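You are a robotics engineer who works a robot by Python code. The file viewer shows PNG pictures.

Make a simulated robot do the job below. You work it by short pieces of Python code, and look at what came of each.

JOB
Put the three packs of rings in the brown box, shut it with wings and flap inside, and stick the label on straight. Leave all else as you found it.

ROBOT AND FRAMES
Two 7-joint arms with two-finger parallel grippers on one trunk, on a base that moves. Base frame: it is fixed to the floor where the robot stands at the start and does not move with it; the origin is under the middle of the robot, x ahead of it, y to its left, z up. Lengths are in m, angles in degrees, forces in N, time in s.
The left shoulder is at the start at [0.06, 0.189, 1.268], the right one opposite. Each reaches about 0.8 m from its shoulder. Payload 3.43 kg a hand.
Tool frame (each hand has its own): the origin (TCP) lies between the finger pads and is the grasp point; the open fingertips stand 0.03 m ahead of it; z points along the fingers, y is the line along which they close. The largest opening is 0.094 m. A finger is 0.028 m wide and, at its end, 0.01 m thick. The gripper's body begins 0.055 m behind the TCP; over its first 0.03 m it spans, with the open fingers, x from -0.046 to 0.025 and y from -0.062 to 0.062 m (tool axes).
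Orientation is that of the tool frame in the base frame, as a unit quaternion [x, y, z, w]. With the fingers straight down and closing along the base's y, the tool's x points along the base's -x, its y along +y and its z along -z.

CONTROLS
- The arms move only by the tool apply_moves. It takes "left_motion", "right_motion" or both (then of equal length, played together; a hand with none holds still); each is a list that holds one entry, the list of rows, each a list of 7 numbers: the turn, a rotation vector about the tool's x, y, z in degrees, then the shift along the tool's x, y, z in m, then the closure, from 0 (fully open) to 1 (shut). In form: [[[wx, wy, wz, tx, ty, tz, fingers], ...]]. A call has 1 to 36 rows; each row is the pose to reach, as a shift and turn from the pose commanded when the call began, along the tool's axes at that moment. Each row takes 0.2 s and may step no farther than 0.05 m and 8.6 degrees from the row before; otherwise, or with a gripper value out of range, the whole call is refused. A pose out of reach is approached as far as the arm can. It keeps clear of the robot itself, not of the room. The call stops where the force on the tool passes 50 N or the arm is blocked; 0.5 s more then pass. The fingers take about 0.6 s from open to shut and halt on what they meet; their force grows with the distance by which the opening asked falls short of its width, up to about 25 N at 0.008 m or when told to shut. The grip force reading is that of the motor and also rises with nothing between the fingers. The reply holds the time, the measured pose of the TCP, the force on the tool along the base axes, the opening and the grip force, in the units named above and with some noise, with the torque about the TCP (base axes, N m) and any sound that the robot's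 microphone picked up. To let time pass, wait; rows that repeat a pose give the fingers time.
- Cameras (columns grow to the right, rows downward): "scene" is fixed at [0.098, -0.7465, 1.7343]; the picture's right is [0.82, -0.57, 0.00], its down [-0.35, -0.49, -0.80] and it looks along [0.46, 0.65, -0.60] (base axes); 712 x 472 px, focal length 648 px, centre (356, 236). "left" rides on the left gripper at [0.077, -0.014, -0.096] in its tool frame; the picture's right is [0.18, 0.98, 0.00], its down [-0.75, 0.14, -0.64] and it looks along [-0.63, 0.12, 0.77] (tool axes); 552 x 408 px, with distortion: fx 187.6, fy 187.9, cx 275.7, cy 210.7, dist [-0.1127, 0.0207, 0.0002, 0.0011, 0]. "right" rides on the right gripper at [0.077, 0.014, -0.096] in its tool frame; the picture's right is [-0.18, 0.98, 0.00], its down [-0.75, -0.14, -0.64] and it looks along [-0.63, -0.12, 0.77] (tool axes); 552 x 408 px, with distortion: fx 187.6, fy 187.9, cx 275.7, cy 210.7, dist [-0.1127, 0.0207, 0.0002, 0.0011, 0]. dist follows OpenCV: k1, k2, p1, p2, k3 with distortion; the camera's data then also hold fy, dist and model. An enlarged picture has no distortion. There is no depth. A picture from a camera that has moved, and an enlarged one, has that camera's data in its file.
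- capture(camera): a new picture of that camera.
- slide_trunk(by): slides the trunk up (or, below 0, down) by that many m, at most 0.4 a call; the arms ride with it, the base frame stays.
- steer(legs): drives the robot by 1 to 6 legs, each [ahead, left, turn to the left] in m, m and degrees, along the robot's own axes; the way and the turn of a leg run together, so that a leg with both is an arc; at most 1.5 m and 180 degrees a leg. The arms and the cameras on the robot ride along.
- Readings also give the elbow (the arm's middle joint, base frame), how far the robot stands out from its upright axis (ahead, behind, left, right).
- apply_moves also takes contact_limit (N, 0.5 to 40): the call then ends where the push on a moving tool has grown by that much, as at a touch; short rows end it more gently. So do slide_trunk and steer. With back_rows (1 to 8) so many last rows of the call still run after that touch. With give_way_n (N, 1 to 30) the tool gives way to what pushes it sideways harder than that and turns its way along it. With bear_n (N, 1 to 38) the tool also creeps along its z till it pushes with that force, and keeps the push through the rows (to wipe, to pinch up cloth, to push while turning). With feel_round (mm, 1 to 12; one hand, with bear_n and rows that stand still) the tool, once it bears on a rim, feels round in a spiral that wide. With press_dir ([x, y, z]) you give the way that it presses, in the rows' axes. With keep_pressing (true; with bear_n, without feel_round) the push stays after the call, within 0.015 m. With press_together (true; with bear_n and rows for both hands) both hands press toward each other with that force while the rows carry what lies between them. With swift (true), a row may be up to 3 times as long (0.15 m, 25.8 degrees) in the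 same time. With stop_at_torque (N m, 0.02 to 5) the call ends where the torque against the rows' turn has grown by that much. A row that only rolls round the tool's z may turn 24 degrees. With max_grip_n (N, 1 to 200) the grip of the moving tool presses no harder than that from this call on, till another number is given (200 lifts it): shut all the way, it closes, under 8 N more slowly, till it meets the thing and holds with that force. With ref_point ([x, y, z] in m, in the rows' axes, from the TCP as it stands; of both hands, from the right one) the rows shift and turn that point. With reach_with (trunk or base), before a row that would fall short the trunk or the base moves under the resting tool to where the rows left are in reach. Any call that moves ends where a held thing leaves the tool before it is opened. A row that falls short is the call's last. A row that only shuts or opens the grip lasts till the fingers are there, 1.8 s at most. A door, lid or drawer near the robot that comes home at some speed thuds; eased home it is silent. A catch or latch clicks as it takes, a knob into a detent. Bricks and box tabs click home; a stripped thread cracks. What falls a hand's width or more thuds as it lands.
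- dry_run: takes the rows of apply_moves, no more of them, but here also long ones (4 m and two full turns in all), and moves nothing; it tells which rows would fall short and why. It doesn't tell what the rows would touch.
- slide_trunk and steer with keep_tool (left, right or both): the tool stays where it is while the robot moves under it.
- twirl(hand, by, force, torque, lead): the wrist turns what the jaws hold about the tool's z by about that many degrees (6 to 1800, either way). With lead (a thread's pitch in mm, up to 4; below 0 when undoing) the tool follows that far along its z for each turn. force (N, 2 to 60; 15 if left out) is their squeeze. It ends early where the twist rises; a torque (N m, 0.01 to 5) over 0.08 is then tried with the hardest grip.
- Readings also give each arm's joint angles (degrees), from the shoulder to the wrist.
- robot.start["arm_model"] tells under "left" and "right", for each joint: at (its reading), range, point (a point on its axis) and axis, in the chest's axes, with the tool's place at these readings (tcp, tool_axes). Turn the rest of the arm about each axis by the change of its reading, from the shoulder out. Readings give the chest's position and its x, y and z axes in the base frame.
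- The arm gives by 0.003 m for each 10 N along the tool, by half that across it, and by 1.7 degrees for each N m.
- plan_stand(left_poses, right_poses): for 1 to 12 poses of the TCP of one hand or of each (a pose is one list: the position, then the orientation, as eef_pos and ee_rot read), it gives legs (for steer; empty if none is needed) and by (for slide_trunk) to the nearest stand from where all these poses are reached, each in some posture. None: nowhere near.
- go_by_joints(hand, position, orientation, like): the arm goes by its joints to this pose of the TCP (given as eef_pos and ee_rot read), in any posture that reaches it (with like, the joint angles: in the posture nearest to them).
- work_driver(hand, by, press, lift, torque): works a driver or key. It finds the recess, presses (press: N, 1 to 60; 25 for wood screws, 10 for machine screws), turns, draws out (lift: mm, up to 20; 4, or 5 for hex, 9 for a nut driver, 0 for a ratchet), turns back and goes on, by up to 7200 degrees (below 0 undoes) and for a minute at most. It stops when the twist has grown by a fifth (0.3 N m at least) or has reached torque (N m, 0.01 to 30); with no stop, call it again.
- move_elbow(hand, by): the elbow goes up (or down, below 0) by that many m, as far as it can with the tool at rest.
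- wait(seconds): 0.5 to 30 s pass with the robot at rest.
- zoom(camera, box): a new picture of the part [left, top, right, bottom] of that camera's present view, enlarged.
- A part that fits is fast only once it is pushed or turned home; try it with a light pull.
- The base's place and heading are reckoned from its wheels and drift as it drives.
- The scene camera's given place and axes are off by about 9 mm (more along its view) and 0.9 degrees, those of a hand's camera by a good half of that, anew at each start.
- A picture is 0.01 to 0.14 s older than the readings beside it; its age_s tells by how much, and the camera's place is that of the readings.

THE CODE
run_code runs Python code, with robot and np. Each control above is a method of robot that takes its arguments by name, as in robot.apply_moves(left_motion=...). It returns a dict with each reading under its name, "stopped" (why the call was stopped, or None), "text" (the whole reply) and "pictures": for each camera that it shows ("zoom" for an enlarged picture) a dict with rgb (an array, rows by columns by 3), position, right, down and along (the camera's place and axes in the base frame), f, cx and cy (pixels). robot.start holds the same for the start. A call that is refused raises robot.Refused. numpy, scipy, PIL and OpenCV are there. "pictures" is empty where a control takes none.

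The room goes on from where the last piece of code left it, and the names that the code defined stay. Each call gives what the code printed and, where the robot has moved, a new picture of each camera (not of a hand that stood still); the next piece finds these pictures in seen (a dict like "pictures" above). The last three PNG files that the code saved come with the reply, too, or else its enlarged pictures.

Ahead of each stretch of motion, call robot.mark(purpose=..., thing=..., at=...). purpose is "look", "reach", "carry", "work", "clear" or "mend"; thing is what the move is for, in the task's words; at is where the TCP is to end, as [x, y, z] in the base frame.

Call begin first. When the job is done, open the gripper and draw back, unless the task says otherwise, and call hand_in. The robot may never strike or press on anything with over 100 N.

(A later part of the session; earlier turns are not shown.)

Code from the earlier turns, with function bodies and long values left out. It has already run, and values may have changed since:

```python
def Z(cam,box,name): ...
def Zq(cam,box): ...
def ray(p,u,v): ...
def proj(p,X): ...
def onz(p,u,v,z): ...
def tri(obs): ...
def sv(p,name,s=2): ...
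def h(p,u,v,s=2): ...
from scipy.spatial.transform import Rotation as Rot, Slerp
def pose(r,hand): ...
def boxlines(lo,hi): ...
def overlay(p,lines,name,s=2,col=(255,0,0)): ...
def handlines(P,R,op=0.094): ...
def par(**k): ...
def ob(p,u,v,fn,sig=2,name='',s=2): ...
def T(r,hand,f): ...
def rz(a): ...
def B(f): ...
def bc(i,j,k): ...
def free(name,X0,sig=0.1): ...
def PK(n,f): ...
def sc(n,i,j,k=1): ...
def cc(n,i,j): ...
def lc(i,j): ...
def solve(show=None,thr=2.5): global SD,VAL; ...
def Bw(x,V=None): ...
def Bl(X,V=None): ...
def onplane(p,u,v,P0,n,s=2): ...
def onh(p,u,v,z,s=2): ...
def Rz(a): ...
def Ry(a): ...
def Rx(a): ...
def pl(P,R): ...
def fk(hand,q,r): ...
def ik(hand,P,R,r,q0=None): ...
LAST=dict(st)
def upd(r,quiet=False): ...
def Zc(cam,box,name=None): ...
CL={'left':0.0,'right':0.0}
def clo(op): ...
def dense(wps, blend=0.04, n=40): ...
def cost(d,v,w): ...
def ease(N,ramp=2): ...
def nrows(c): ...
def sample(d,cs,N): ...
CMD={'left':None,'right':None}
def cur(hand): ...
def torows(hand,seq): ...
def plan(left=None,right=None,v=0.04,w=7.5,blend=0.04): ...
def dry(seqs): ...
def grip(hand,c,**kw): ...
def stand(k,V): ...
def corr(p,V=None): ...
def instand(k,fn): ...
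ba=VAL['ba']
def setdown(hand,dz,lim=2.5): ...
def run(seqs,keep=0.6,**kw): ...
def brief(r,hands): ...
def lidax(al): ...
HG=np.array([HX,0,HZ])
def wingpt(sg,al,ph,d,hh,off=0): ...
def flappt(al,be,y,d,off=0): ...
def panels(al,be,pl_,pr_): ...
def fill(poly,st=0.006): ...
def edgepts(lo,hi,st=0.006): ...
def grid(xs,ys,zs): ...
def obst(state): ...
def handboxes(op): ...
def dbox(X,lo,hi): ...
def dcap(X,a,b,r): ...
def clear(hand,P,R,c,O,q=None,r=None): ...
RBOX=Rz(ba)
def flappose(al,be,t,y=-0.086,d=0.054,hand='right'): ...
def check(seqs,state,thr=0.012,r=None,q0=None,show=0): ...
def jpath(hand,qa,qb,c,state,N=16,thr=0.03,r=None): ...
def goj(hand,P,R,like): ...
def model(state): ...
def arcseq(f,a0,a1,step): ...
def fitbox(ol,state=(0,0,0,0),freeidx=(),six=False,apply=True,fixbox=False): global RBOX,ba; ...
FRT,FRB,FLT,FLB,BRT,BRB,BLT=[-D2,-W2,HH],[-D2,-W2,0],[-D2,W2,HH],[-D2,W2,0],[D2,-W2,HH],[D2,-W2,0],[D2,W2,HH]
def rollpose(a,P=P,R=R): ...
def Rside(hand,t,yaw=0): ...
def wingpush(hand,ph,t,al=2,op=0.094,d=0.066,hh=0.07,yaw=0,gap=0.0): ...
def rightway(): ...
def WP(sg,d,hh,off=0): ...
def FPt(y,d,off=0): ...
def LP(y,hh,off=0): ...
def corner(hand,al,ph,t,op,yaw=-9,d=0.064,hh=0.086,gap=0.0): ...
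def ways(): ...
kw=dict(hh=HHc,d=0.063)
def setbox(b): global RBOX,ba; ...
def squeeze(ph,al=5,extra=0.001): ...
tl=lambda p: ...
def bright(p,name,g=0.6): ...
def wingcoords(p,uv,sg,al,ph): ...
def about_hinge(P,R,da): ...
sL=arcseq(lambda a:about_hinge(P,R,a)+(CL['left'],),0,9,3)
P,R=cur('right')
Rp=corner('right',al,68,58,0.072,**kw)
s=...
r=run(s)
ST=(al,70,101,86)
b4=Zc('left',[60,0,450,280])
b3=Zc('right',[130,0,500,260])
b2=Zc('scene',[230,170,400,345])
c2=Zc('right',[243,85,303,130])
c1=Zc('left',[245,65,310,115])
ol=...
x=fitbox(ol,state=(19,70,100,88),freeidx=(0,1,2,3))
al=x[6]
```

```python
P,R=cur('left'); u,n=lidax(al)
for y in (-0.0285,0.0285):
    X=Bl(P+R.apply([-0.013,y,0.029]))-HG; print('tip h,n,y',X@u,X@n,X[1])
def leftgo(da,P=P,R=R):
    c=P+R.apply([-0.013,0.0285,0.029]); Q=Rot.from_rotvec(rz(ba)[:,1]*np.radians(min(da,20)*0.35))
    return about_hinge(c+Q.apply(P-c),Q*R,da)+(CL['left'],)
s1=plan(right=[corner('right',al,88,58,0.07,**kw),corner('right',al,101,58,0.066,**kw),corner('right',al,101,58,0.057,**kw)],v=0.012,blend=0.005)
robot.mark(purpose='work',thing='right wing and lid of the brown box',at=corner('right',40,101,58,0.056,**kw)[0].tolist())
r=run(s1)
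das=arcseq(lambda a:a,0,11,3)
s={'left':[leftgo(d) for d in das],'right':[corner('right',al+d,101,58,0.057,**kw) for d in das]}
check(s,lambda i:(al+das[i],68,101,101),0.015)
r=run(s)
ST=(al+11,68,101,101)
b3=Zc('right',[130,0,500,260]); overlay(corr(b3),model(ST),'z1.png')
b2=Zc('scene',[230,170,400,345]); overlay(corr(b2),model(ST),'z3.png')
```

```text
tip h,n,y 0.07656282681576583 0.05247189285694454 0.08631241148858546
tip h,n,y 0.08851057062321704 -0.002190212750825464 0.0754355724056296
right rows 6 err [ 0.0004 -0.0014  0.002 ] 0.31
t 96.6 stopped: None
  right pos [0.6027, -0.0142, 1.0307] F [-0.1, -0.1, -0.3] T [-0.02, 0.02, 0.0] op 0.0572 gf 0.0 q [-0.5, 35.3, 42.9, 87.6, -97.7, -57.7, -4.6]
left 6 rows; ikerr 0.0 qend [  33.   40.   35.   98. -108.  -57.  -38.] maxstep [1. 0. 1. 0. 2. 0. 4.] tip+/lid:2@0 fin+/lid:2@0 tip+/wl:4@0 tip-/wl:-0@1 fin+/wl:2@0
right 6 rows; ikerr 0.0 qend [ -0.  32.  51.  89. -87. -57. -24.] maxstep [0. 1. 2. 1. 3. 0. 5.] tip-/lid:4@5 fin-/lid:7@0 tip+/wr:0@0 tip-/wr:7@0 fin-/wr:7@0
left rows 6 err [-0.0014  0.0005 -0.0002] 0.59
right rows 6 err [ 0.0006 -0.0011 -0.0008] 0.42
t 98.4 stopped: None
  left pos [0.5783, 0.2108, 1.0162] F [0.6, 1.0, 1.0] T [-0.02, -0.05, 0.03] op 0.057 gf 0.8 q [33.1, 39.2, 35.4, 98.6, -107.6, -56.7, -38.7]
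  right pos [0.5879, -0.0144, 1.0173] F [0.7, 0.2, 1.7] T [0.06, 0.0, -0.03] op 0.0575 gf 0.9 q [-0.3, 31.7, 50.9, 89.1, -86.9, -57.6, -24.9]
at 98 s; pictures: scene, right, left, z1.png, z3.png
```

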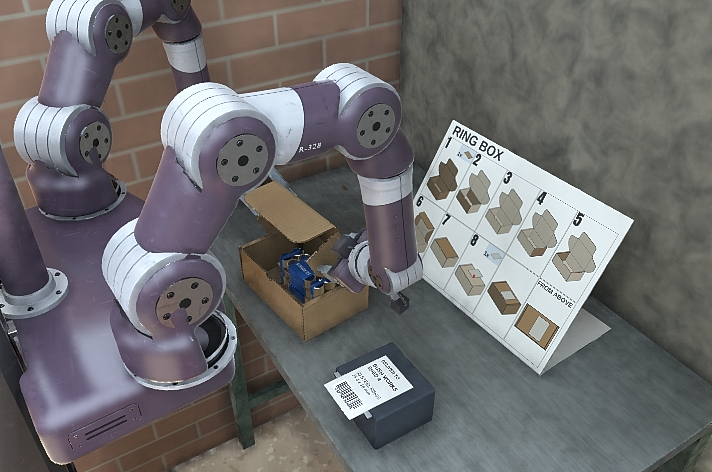

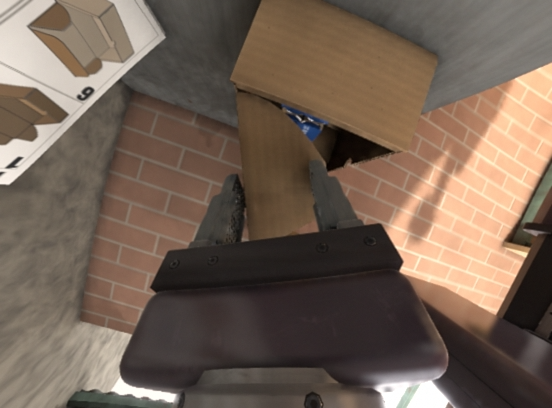

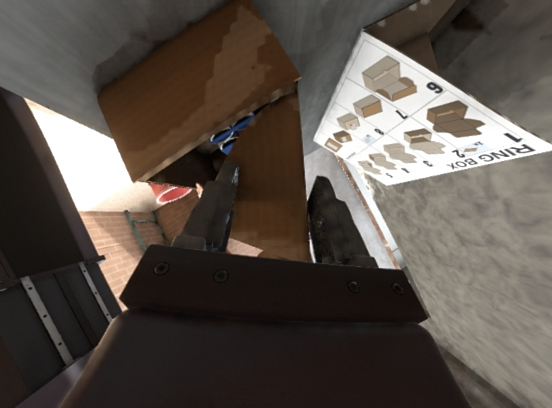

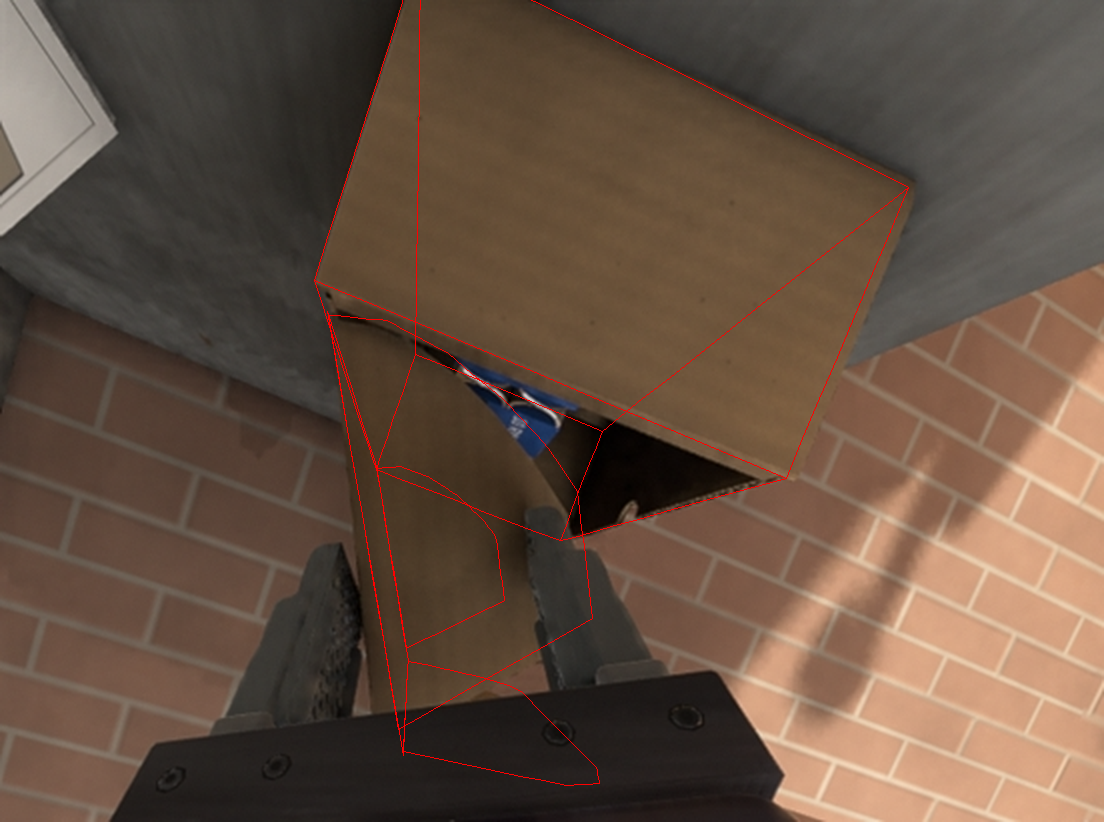

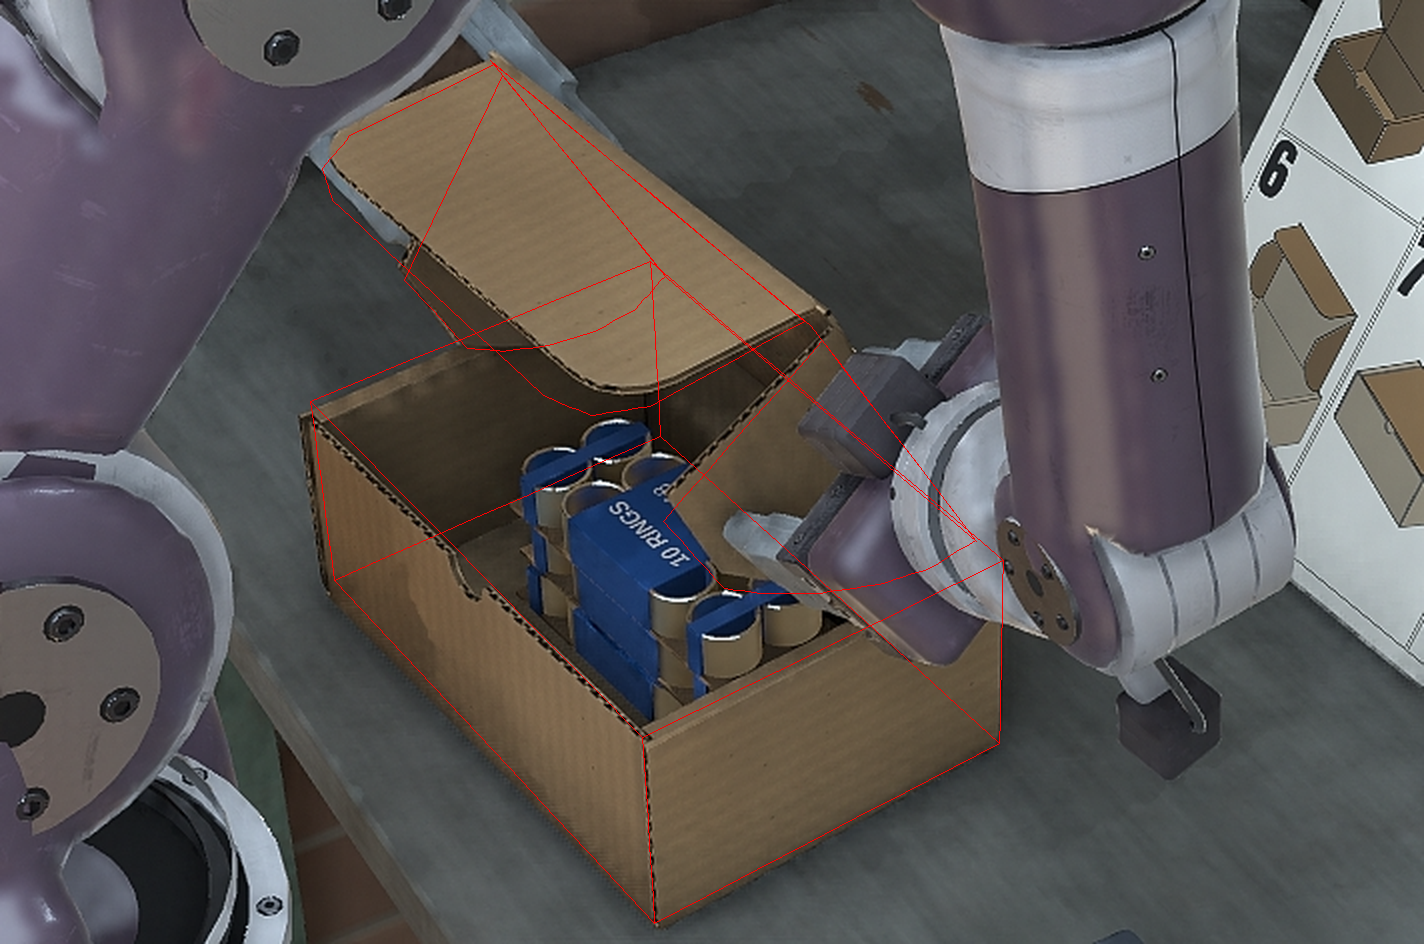

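```python
ol=[(b2,657,928,FRB),(b2,645,745,FRT),(b2,299,417,FLT),(b2,326,590,FLB),(b2,1000,740,BRB),(b3,314,283,BRT),(b3,796,479,FRT),
(b2,399,265,WP(1,0.075,0.105)),(b2,592,384,FPt(-0.078,0.078)),(b2,822,306,LP(-0.096,0.139)),(b2,492,53,LP(0.096,0.139)),(b2,667,494,WP(-1,0.075,0.105))]
x=fitbox(ol,state=(26,68,100,100),freeidx=(0,1,2,3)); al=x[6]
def tiltgo(hand,da,lag,PR):
    P,R=PR; ys=1 if hand=='left' else -1
    c=P+R.apply([-0.013,ys*0.0285,0.029]); Q=Rot.from_rotvec(rz(ba)[:,1]*np.radians(da*lag))
    return about_hinge(c+Q.apply(P-c),Q*R,da)+(CL[hand],)
das=arcseq(lambda a:a,0,45-al,3.5)
s={'left':[tiltgo('left',d,0.9,cur('left')) for d in das],'right':[tiltgo('right',d,0.55,cur('right')) for d in das]}
check(s,lambda i:(al+das[i],68,101,101),0.015)
for hd in s:
    P,R,_=s[hd][-1]; u,n=lidax(45)
    for y in (-0.0285,0.0285):
        X=Bl(P+R.apply([-0.013,y,0.029]))-HG; print(hd,'tip h,n,y',np.array([X@u,X@n,X[1]]))
robot.mark(purpose='work',thing='lid of the brown box',at=s['right'][-1][0].tolist())
r=run(s)
ST=(45,68,101,101)
b3=Zc('right',[130,0,500,260]); overlay(corr(b3),model(ST),'z1.png')
b4=Zc('left',[60,0,450,280]); overlay(corr(b4),model(ST),'z2.png')
b2=Zc('scene',[230,170,400,345]); overlay(corr(b2),model(ST),'z3.png')
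```

```text
box [0.5715 0.0977 3.3767 0.     0.     0.    ] state [ 25.3  67.1  99.5 105. ] res [[2.0, 1.0], [2.0, -2.0], [0.0, -5.0], [-2.0, 1.0], [-3.0, 2.0], [2.0, -0.0], [-1.0, -3.0], [-1.0, 2.0], [-3.0, 0.0], [6.0, 1.0], [1.0, -4.0], [-1.0, 0.0]]
left 8 rows; ikerr 0.0 qend [  35.   40.   39.   99. -105.  -56.  -47.] maxstep [0. 0. 1. 0. 0. 0. 1.] tip+/lid:1@7 fin+/lid:2@0 tip+/wl:3@0 tip-/wl:1@1 fin+/wl:2@0 tip-/box:8@7
right 8 rows; ikerr 0.0 qend [  0.  31.  59.  88. -78. -60. -43.] maxstep [0. 0. 1. 0. 2. 1. 3.] tip-/lid:-0@7 fin-/lid:1@0 tip+/wr:1@4 tip-/wr:-0@7 fin-/wr:1@0 tip+/box:5@7
left tip h,n,y [0.0917 0.0542 0.0877]
left tip h,n,y [ 0.0863 -0.0013  0.0758]
right tip h,n,y [ 0.0887  0.0005 -0.0773]
right tip h,n,y [ 0.0958  0.0565 -0.0848]
left rows 8 err [ 0.0001  0.     -0.0011] 0.19
right rows 8 err [0.0031 0.0004 0.0002] 0.17
t 100.5 stopped: None
  left pos [0.5552, 0.2091, 0.9979] F [1.2, 1.3, -0.3] T [-0.01, -0.06, 0.0] op 0.0567 gf 1.5 q [35.6, 40.4, 39.2, 98.9, -105.7, -56.1, -47.2]
  right pos [0.5674, -0.0147, 0.9969] F [0.7, -1.0, 2.4] T [0.05, -0.11, -0.01] op 0.0574 gf 1.2 q [0.1, 31.0, 59.2, 88.7, -77.8, -60.3, -43.2]
at 100 s; pictures: scene, right, left, z1.png, z2.png, z3.png
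```

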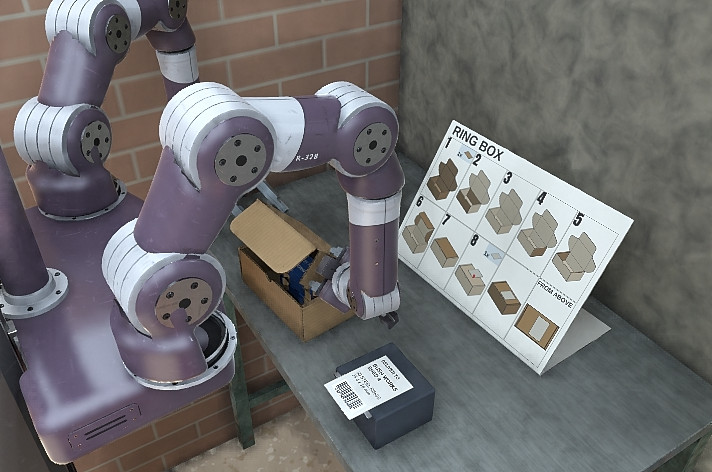

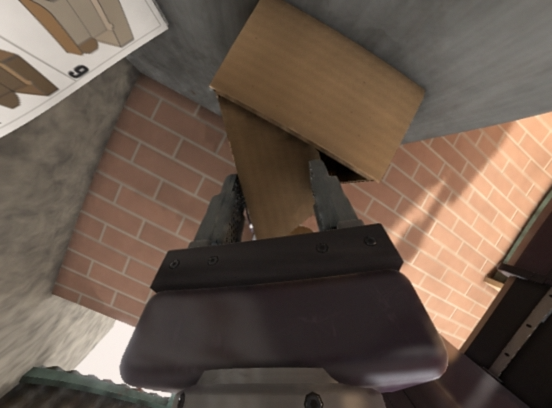

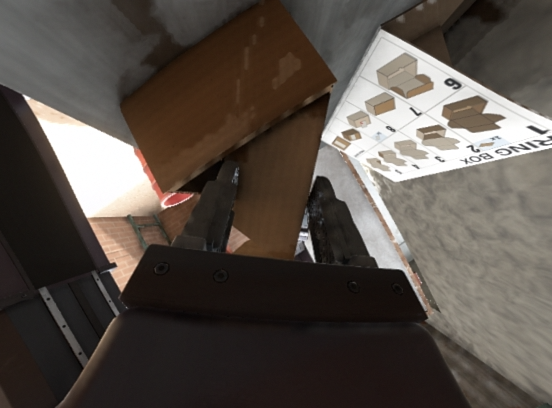

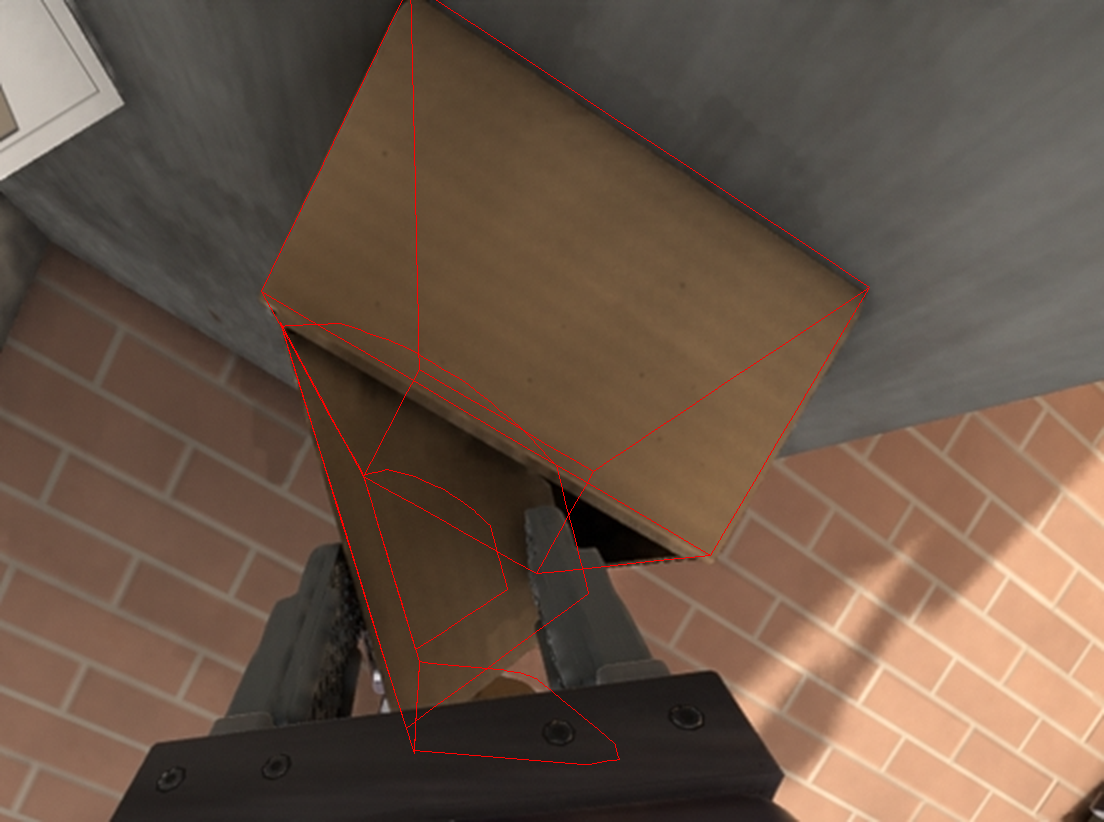

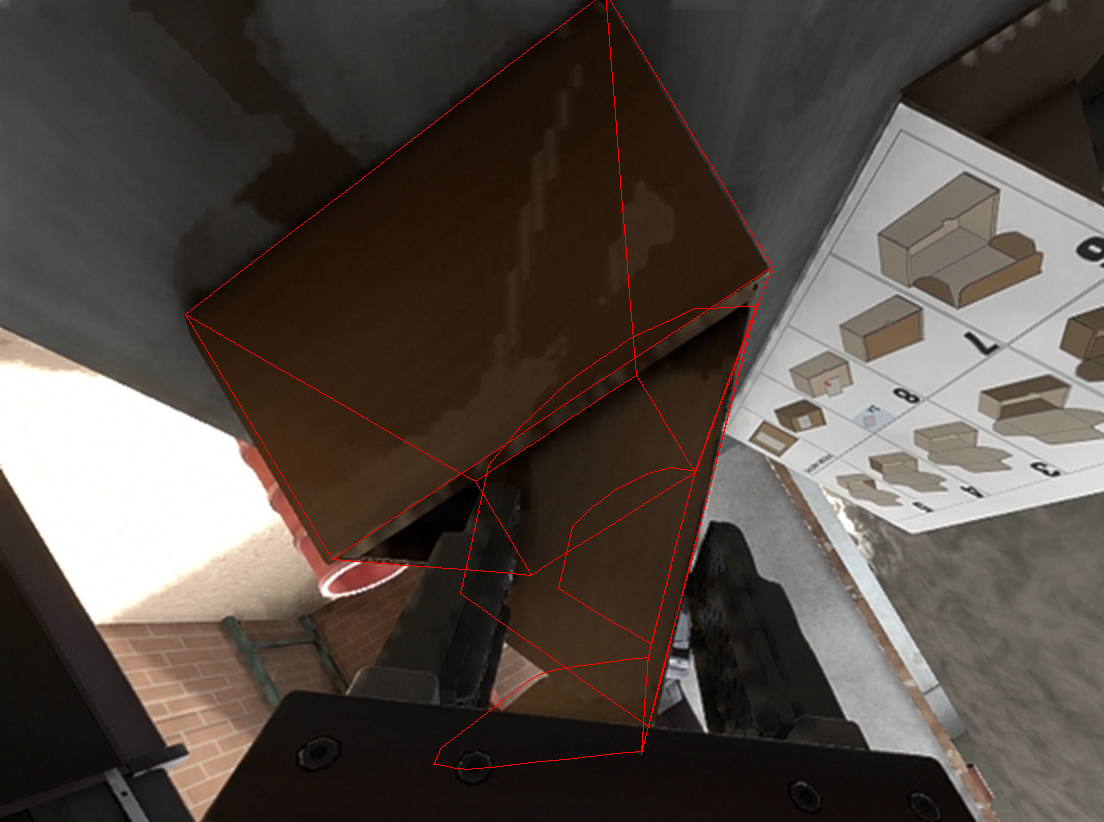

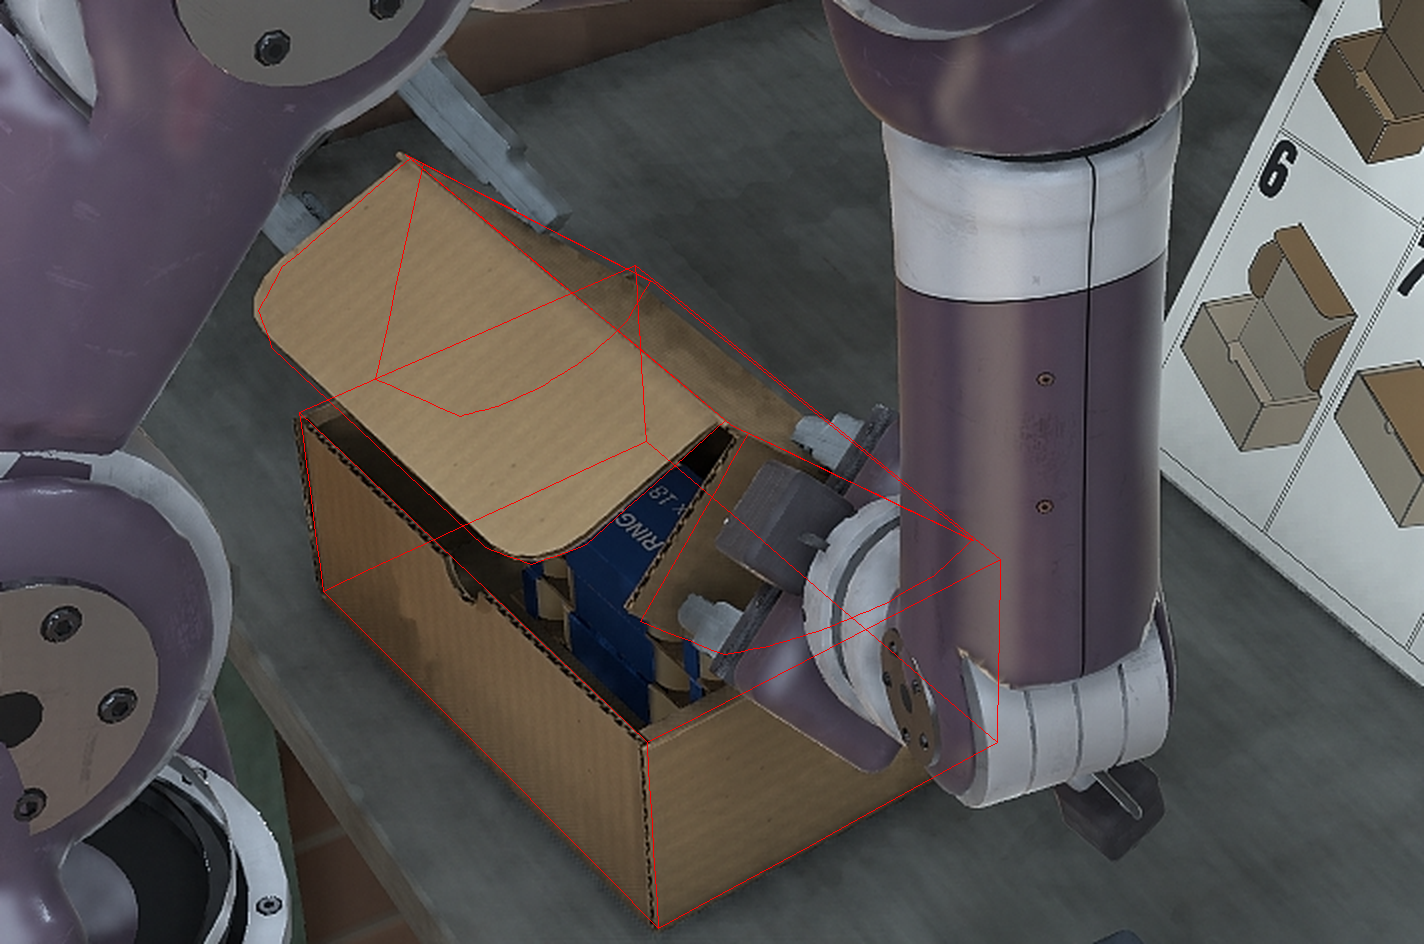

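```python
ol=[(b2,656,929,FRB),(b2,644,746,FRT),(b2,293,420,FLT),(b2,320,593,FLB),(b3,261,296,BRT),(b3,718,560,FRT),(b4,330,563,FLT),(b4,768,270,BLT),
(b2,252,305,FPt(0.084,0.074)),(b2,530,556,FPt(-0.084,0.074)),(b2,720,420,LP(-0.096,0.139)),(b2,399,154,LP(0.096,0.139)),(b2,626,608,WP(-1,0.075,0.105))]
x=fitbox(ol,state=(45,68,100,100),freeidx=(0,1,3)); al=x[6]; be=x[7]
PL,RL=cur('left')
def ltip(op): return np.array([-0.010,op/2+0.005,0.025])
cL=PL+RL.apply(ltip(0.056)); uW=RBOX.apply(lidax(al)[0])
def lpivot(a):
    op=0.056+0.016*a/38; R=Rot.from_rotvec(-uW*np.radians(a))*RL
    return cL-R.apply(ltip(op)),R,clo(op)
sPiv=arcseq(lpivot,0,38,7)
print('front tip',Bl(sPiv[-1][0]+sPiv[-1][1].apply([-0.013,-0.036,0.029])),'wristdir',-sPiv[-1][1].apply([0,0,1]),'c off lid',(Bl(cL)-HG)@lidax(al)[1])
check({'left':sPiv},(al,be,90,88),0.012)
RL2=sPiv[-1][1]
def lpush(a,off=0):
    c=about_hinge(cL,RL2,a-al)[0]; return c-RL2.apply(ltip(0.072)),RL2,clo(0.072)
als=np.linspace(al,90,10); check({'left':[lpush(a) for a in als]},lambda i:(als[i],95,89,89),0.012)
def fpush(a,b,R,y=-0.01,d=0.05,gap=0.0):
    nrm=-RBOX.apply(lidax(a+b)[1]); C=np.array([[i*0.010,j*0.0082,0.025] for i in (-1,1) for j in (-1,1)])
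    low=(R.apply(C-[0,0,0.025])@nrm).min()
    return Bw(flappt(a,b,y,d,0.0065-low+gap))-R.apply([0,0,0.025]),R,clo(0.008)
PR,RR=cur('right')
for yaw,roll in ((-20,0),(-28,0),(-28,25),(-35,25),(-25,45)):
    Rf=Rz(yaw)*Rx(-8)*RR*Rz(-roll); ab=[(al,b) for b in np.linspace(be,112,5)]+[(a,112) for a in np.linspace(al,60,4)]
    seq=[fpush(a,b,Rf) for a,b in ab]; print(yaw,roll,'wrist',seq[1][0]-Rf.apply([0,0,0.205]),'camdir',Rf.apply([1,0,0]))
    check({'right':seq},lambda i:ab[i]+(89,89),0.015)
```

```text
box [0.5698 0.0977 3.5428 0.     0.     0.    ] state [ 44.5  66.1 100.  106.1] res [[-0.0, 2.0], [-0.0, -1.0], [2.0, -6.0], [-1.0, 1.0], [5.0, -1.0], [-3.0, -2.0], [-3.0, 0.0], [-2.0, 0.0], [-0.0, -0.0], [-3.0, 2.0], [8.0, 3.0], [2.0, -1.0], [3.0, -1.0]]
front tip [-0.0253  0.1354  0.1177] wristdir [0.0363 0.4879 0.8721] c off lid -0.007054756946996106
left 8 rows; ikerr 0.0 qend [  22.   34.   28.  101. -137.  -39.  -28.] maxstep [2. 1. 2. 0. 6. 3. 4.] tip+/lid:2@4 fin+/lid:7@0 tip+/wl:4@0 tip-/wl:-4@0 fin+/wl:7@0 fin-/wl:10@0 tip-/box:6@0
left 10 rows; ikerr 0.0 qend [  24.   39.   37.   97. -128.  -33.  -40.] maxstep [0. 1. 1. 1. 1. 1. 2.] tip+/lid:-1@9 tip+/wl:2@9 tip+/box:5@9
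-20 0 wrist [ 0.3931 -0.0682  1.1681] camdir [ 0.3659 -0.753  -0.5469]
right 9 rows; ikerr 0.0 qend [-38.  23.  67. 102. -16. -65. -51.] maxstep [1. 3. 2. 2. 1. 2. 1.] tip+/flap:2@0 tip-/flap:3@2 fin+/flap:14@0 fin-/flap:9@8 tip+/box:5@8
-28 0 wrist [ 0.3733 -0.0524  1.1677] camdir [ 0.2575 -0.7966 -0.5469]
right 9 rows; ikerr 0.0 qend [-45.  25.  65. 104.  -2. -67. -47.] maxstep [1. 3. 1. 2. 1. 2. 0.] tip+/flap:1@0 tip-/flap:2@1 fin+/flap:14@0 fin-/flap:11@8 tip+/box:4@8
-28 25 wrist [ 0.3727 -0.0525  1.1686] camdir [ 0.574  -0.779  -0.2521]
right 9 rows; ikerr 0.0 qend [-46.  24.  66. 105.  -2. -67. -72.] maxstep [1. 3. 1. 2. 1. 2. 0.] tip+/flap:0@2 tip-/flap:1@3 fin+/flap:12@0 fin-/flap:10@8 tip+/box:6@8
-35 25 wrist [ 0.3575 -0.0365  1.1681] camdir [ 0.4748 -0.8432 -0.2521]
right 9 rows; ikerr 0.0 qend [-52.  27.  62. 107.  10. -68. -68.] maxstep [1. 3. 1. 2. 1. 2. 1.] tip+/flap:0@2 tip-/flap:2@3 fin+/flap:13@0 fin-/flap:11@8 tip+/box:6@8
-25 45 wrist [ 0.3799 -0.0587  1.1688] camdir [ 0.7855 -0.6185  0.0207]
right 9 rows; ikerr 0.0 qend [-43.  23.  68. 103.  -7. -66. -94.] maxstep [1. 3. 2. 2. 1. 2. 0.] tip+/flap:2@5 tip-/flap:2@4 fin+/flap:13@0 fin-/flap:11@8 tip+/box:8@8
at 100 s; pictures: none, as the robot has not moved
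```

```python
robot.mark(purpose='work',thing='lid of the brown box',at=sPiv[-1][0].tolist())
r=run({'left':sPiv})
Rf=Rz(-16)*Rx(-8)*RR*Rz(-25)
fk_=dict(y=-0.005,d=0.049)
F0=fpush(al,be,Rf,gap=0.006,**fk_)
sR=plan(right=[(PR-RR.apply([0,0,0.045]),RR,None),(F0[0]+[0.015,-0.095,0.022],Slerp([0,1],Rot.concatenate([RR,Rf]))(0.6),clo(0.02)),(F0[0]+[-0.005,-0.01,0.02],Rf,F0[2]),F0],blend=0.02,v=0.025)
check(sR,(al,be,89,87),0.015)
ab=[(al,b) for b in np.linspace(be,112,5)]+[(a,112) for a in np.linspace(al,60,4)]
seq=[fpush(a,b,Rf,**fk_) for a,b in ab]; check({'right':seq},lambda i:ab[i]+(89,89),0.015)
dry({'right':sR['right']+seq})
ST=(al,be,88,105)
b4=Zc('left',[60,0,450,280]); overlay(corr(b4),model(ST),'z2.png')
b2=Zc('scene',[220,170,400,345]); overlay(corr(b2),model(ST),'z3.png')
```

```text
left rows 8 err [ 0.0002 -0.0017  0.0013] 0.15
t 102.6 stopped: None
  left pos [0.5684, 0.2235, 1.0146] F [1.5, 0.5, 0.7] T [-0.07, -0.03, 0.04] op 0.0733 gf 0.4 q [22.4, 34.0, 28.1, 101.3, -136.2, -39.1, -28.5]
right 12 rows; ikerr 0.0 qend [-38.  -4.  72. 110. -23. -50. -70.] maxstep [ 9.  8.  2.  6. 11.  2.  5.] tip-/lid:1@0 fin-/lid:7@0 tip+/wr:-3@0 tip-/wr:1@0 fin+/wr:9@0 fin-/wr:8@0 tip+/box:10@0 tip-/flap:11@3 tip+/flap:7@11
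right 9 rows; ikerr 0.0 qend [-36.  20.  70.  99. -21. -62. -76.] maxstep [1. 3. 2. 2. 1. 2. 1.] tip+/flap:2@2 tip-/flap:1@4 fin+/flap:13@0 fin-/flap:7@8 tip+/box:7@8
every row is in reach
at 103 s; pictures: scene, left, z2.png, z3.png
```

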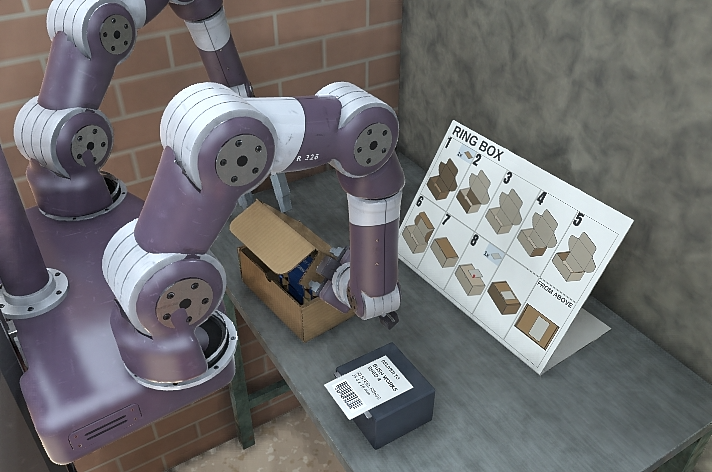

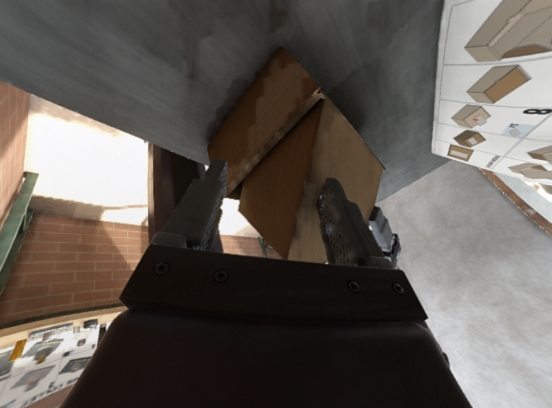

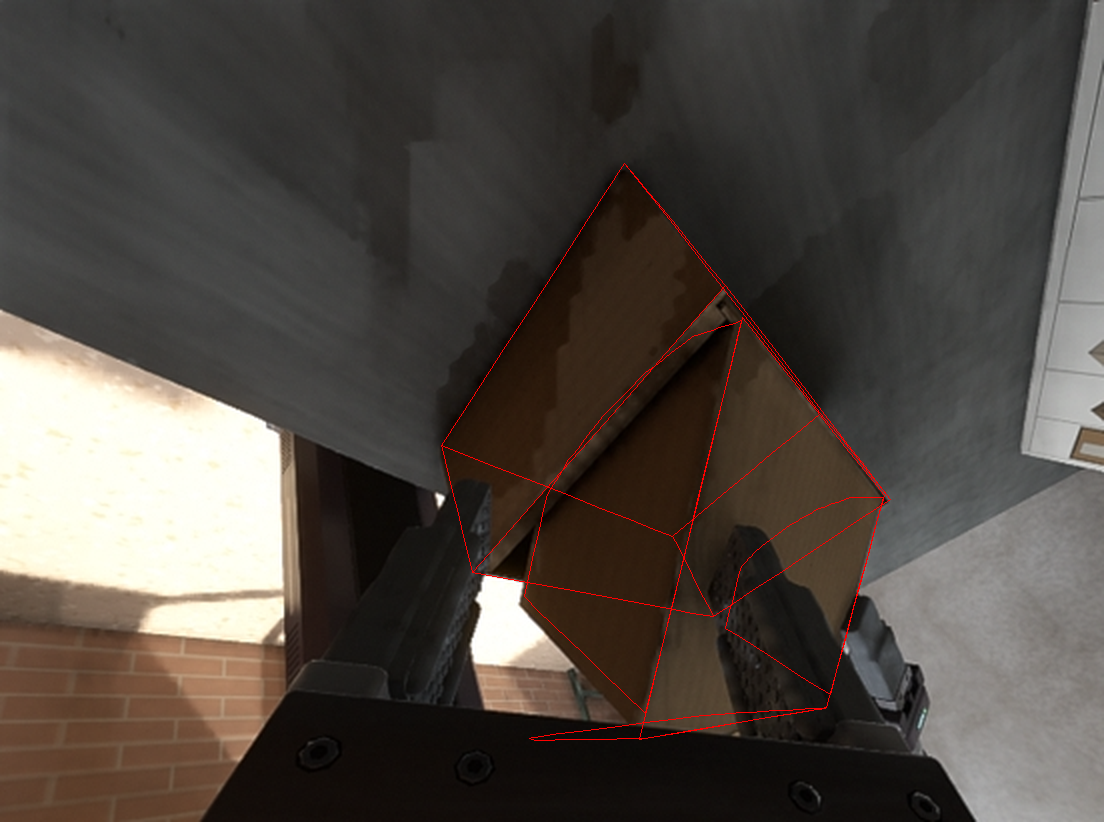

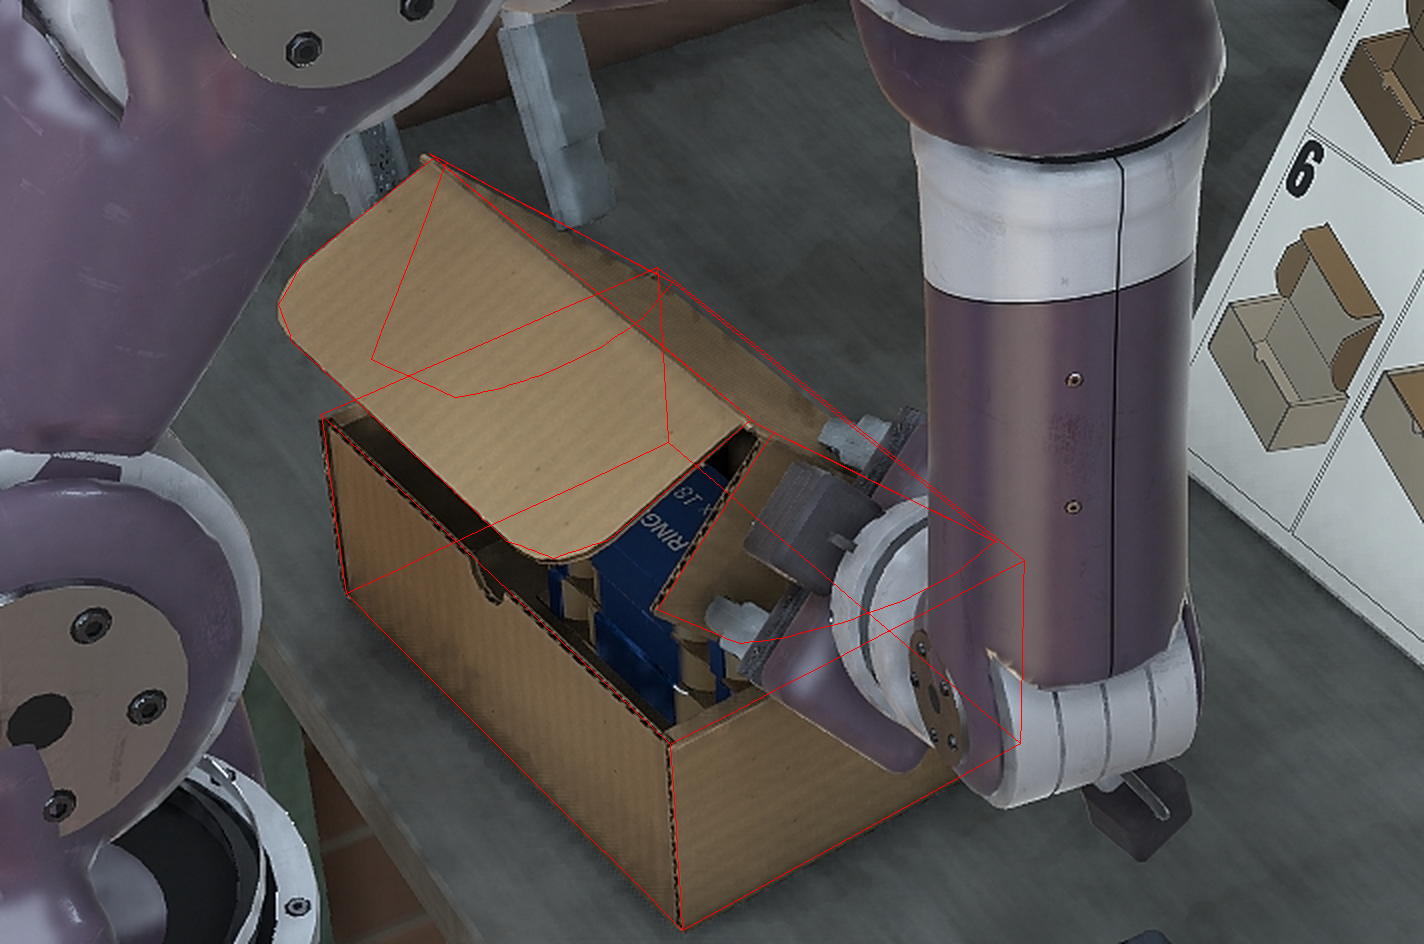

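```python
robot.mark(purpose='reach',thing='flap of the brown box',at=F0[0].tolist())
r=run(sR)
ts=arcseq(lambda t:t,0,1,0.14)
ab=[(al+(49-al)*t,be+(112-be)*t) for t in ts]
s={'right':[fpush(a,b,Rf,**fk_) for a,b in ab],'left':[lpush(a) for a,b in ab]}
robot.mark(purpose='work',thing='flap of the brown box',at=s['right'][-1][0].tolist())
r=run(s)
ST=(49,112,88,88)
b3=Zc('right',[100,0,470,260]); overlay(corr(b3),model(ST),'z1.png')
b4=Zc('left',[60,0,450,280]); overlay(corr(b4),model(ST),'z2.png')
b2=Zc('scene',[220,170,400,345]); overlay(corr(b2),model(ST),'z3.png')
```

```text
right rows 12 err [-0.0026  0.0001  0.    ] 0.3
t 105.6 stopped: None
  right pos [0.4788, 0.0707, 1.0617] F [0.1, -1.0, -0.4] T [0.04, -0.02, 0.0] op 0.0076 gf 0.0 q [-37.9, 0.3, 67.0, 113.4, -21.6, -53.5, -72.0]
right rows 10 err [-0.0024 -0.0002  0.0008] 0.13
left rows 10 err [0.0005 0.0016 0.0003] 0.17
t 108.6 stopped: None
  right pos [0.4936, 0.0714, 1.0109] F [-2.7, 2.3, 2.8] T [0.07, -0.08, 0.06] op 0.0078 gf 0.6 q [-35.3, 12.1, 71.5, 101.6, -23.2, -57.5, -74.1]
  left pos [0.5638, 0.2265, 1.0092] F [-0.9, 0.5, -0.5] T [0.02, 0.0, 0.0] op 0.073 gf 0.1 q [22.6, 34.1, 29.7, 100.5, -135.8, -38.6, -29.4]
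at 109 s; pictures: scene, right, left, z1.png, z2.png, z3.png
```

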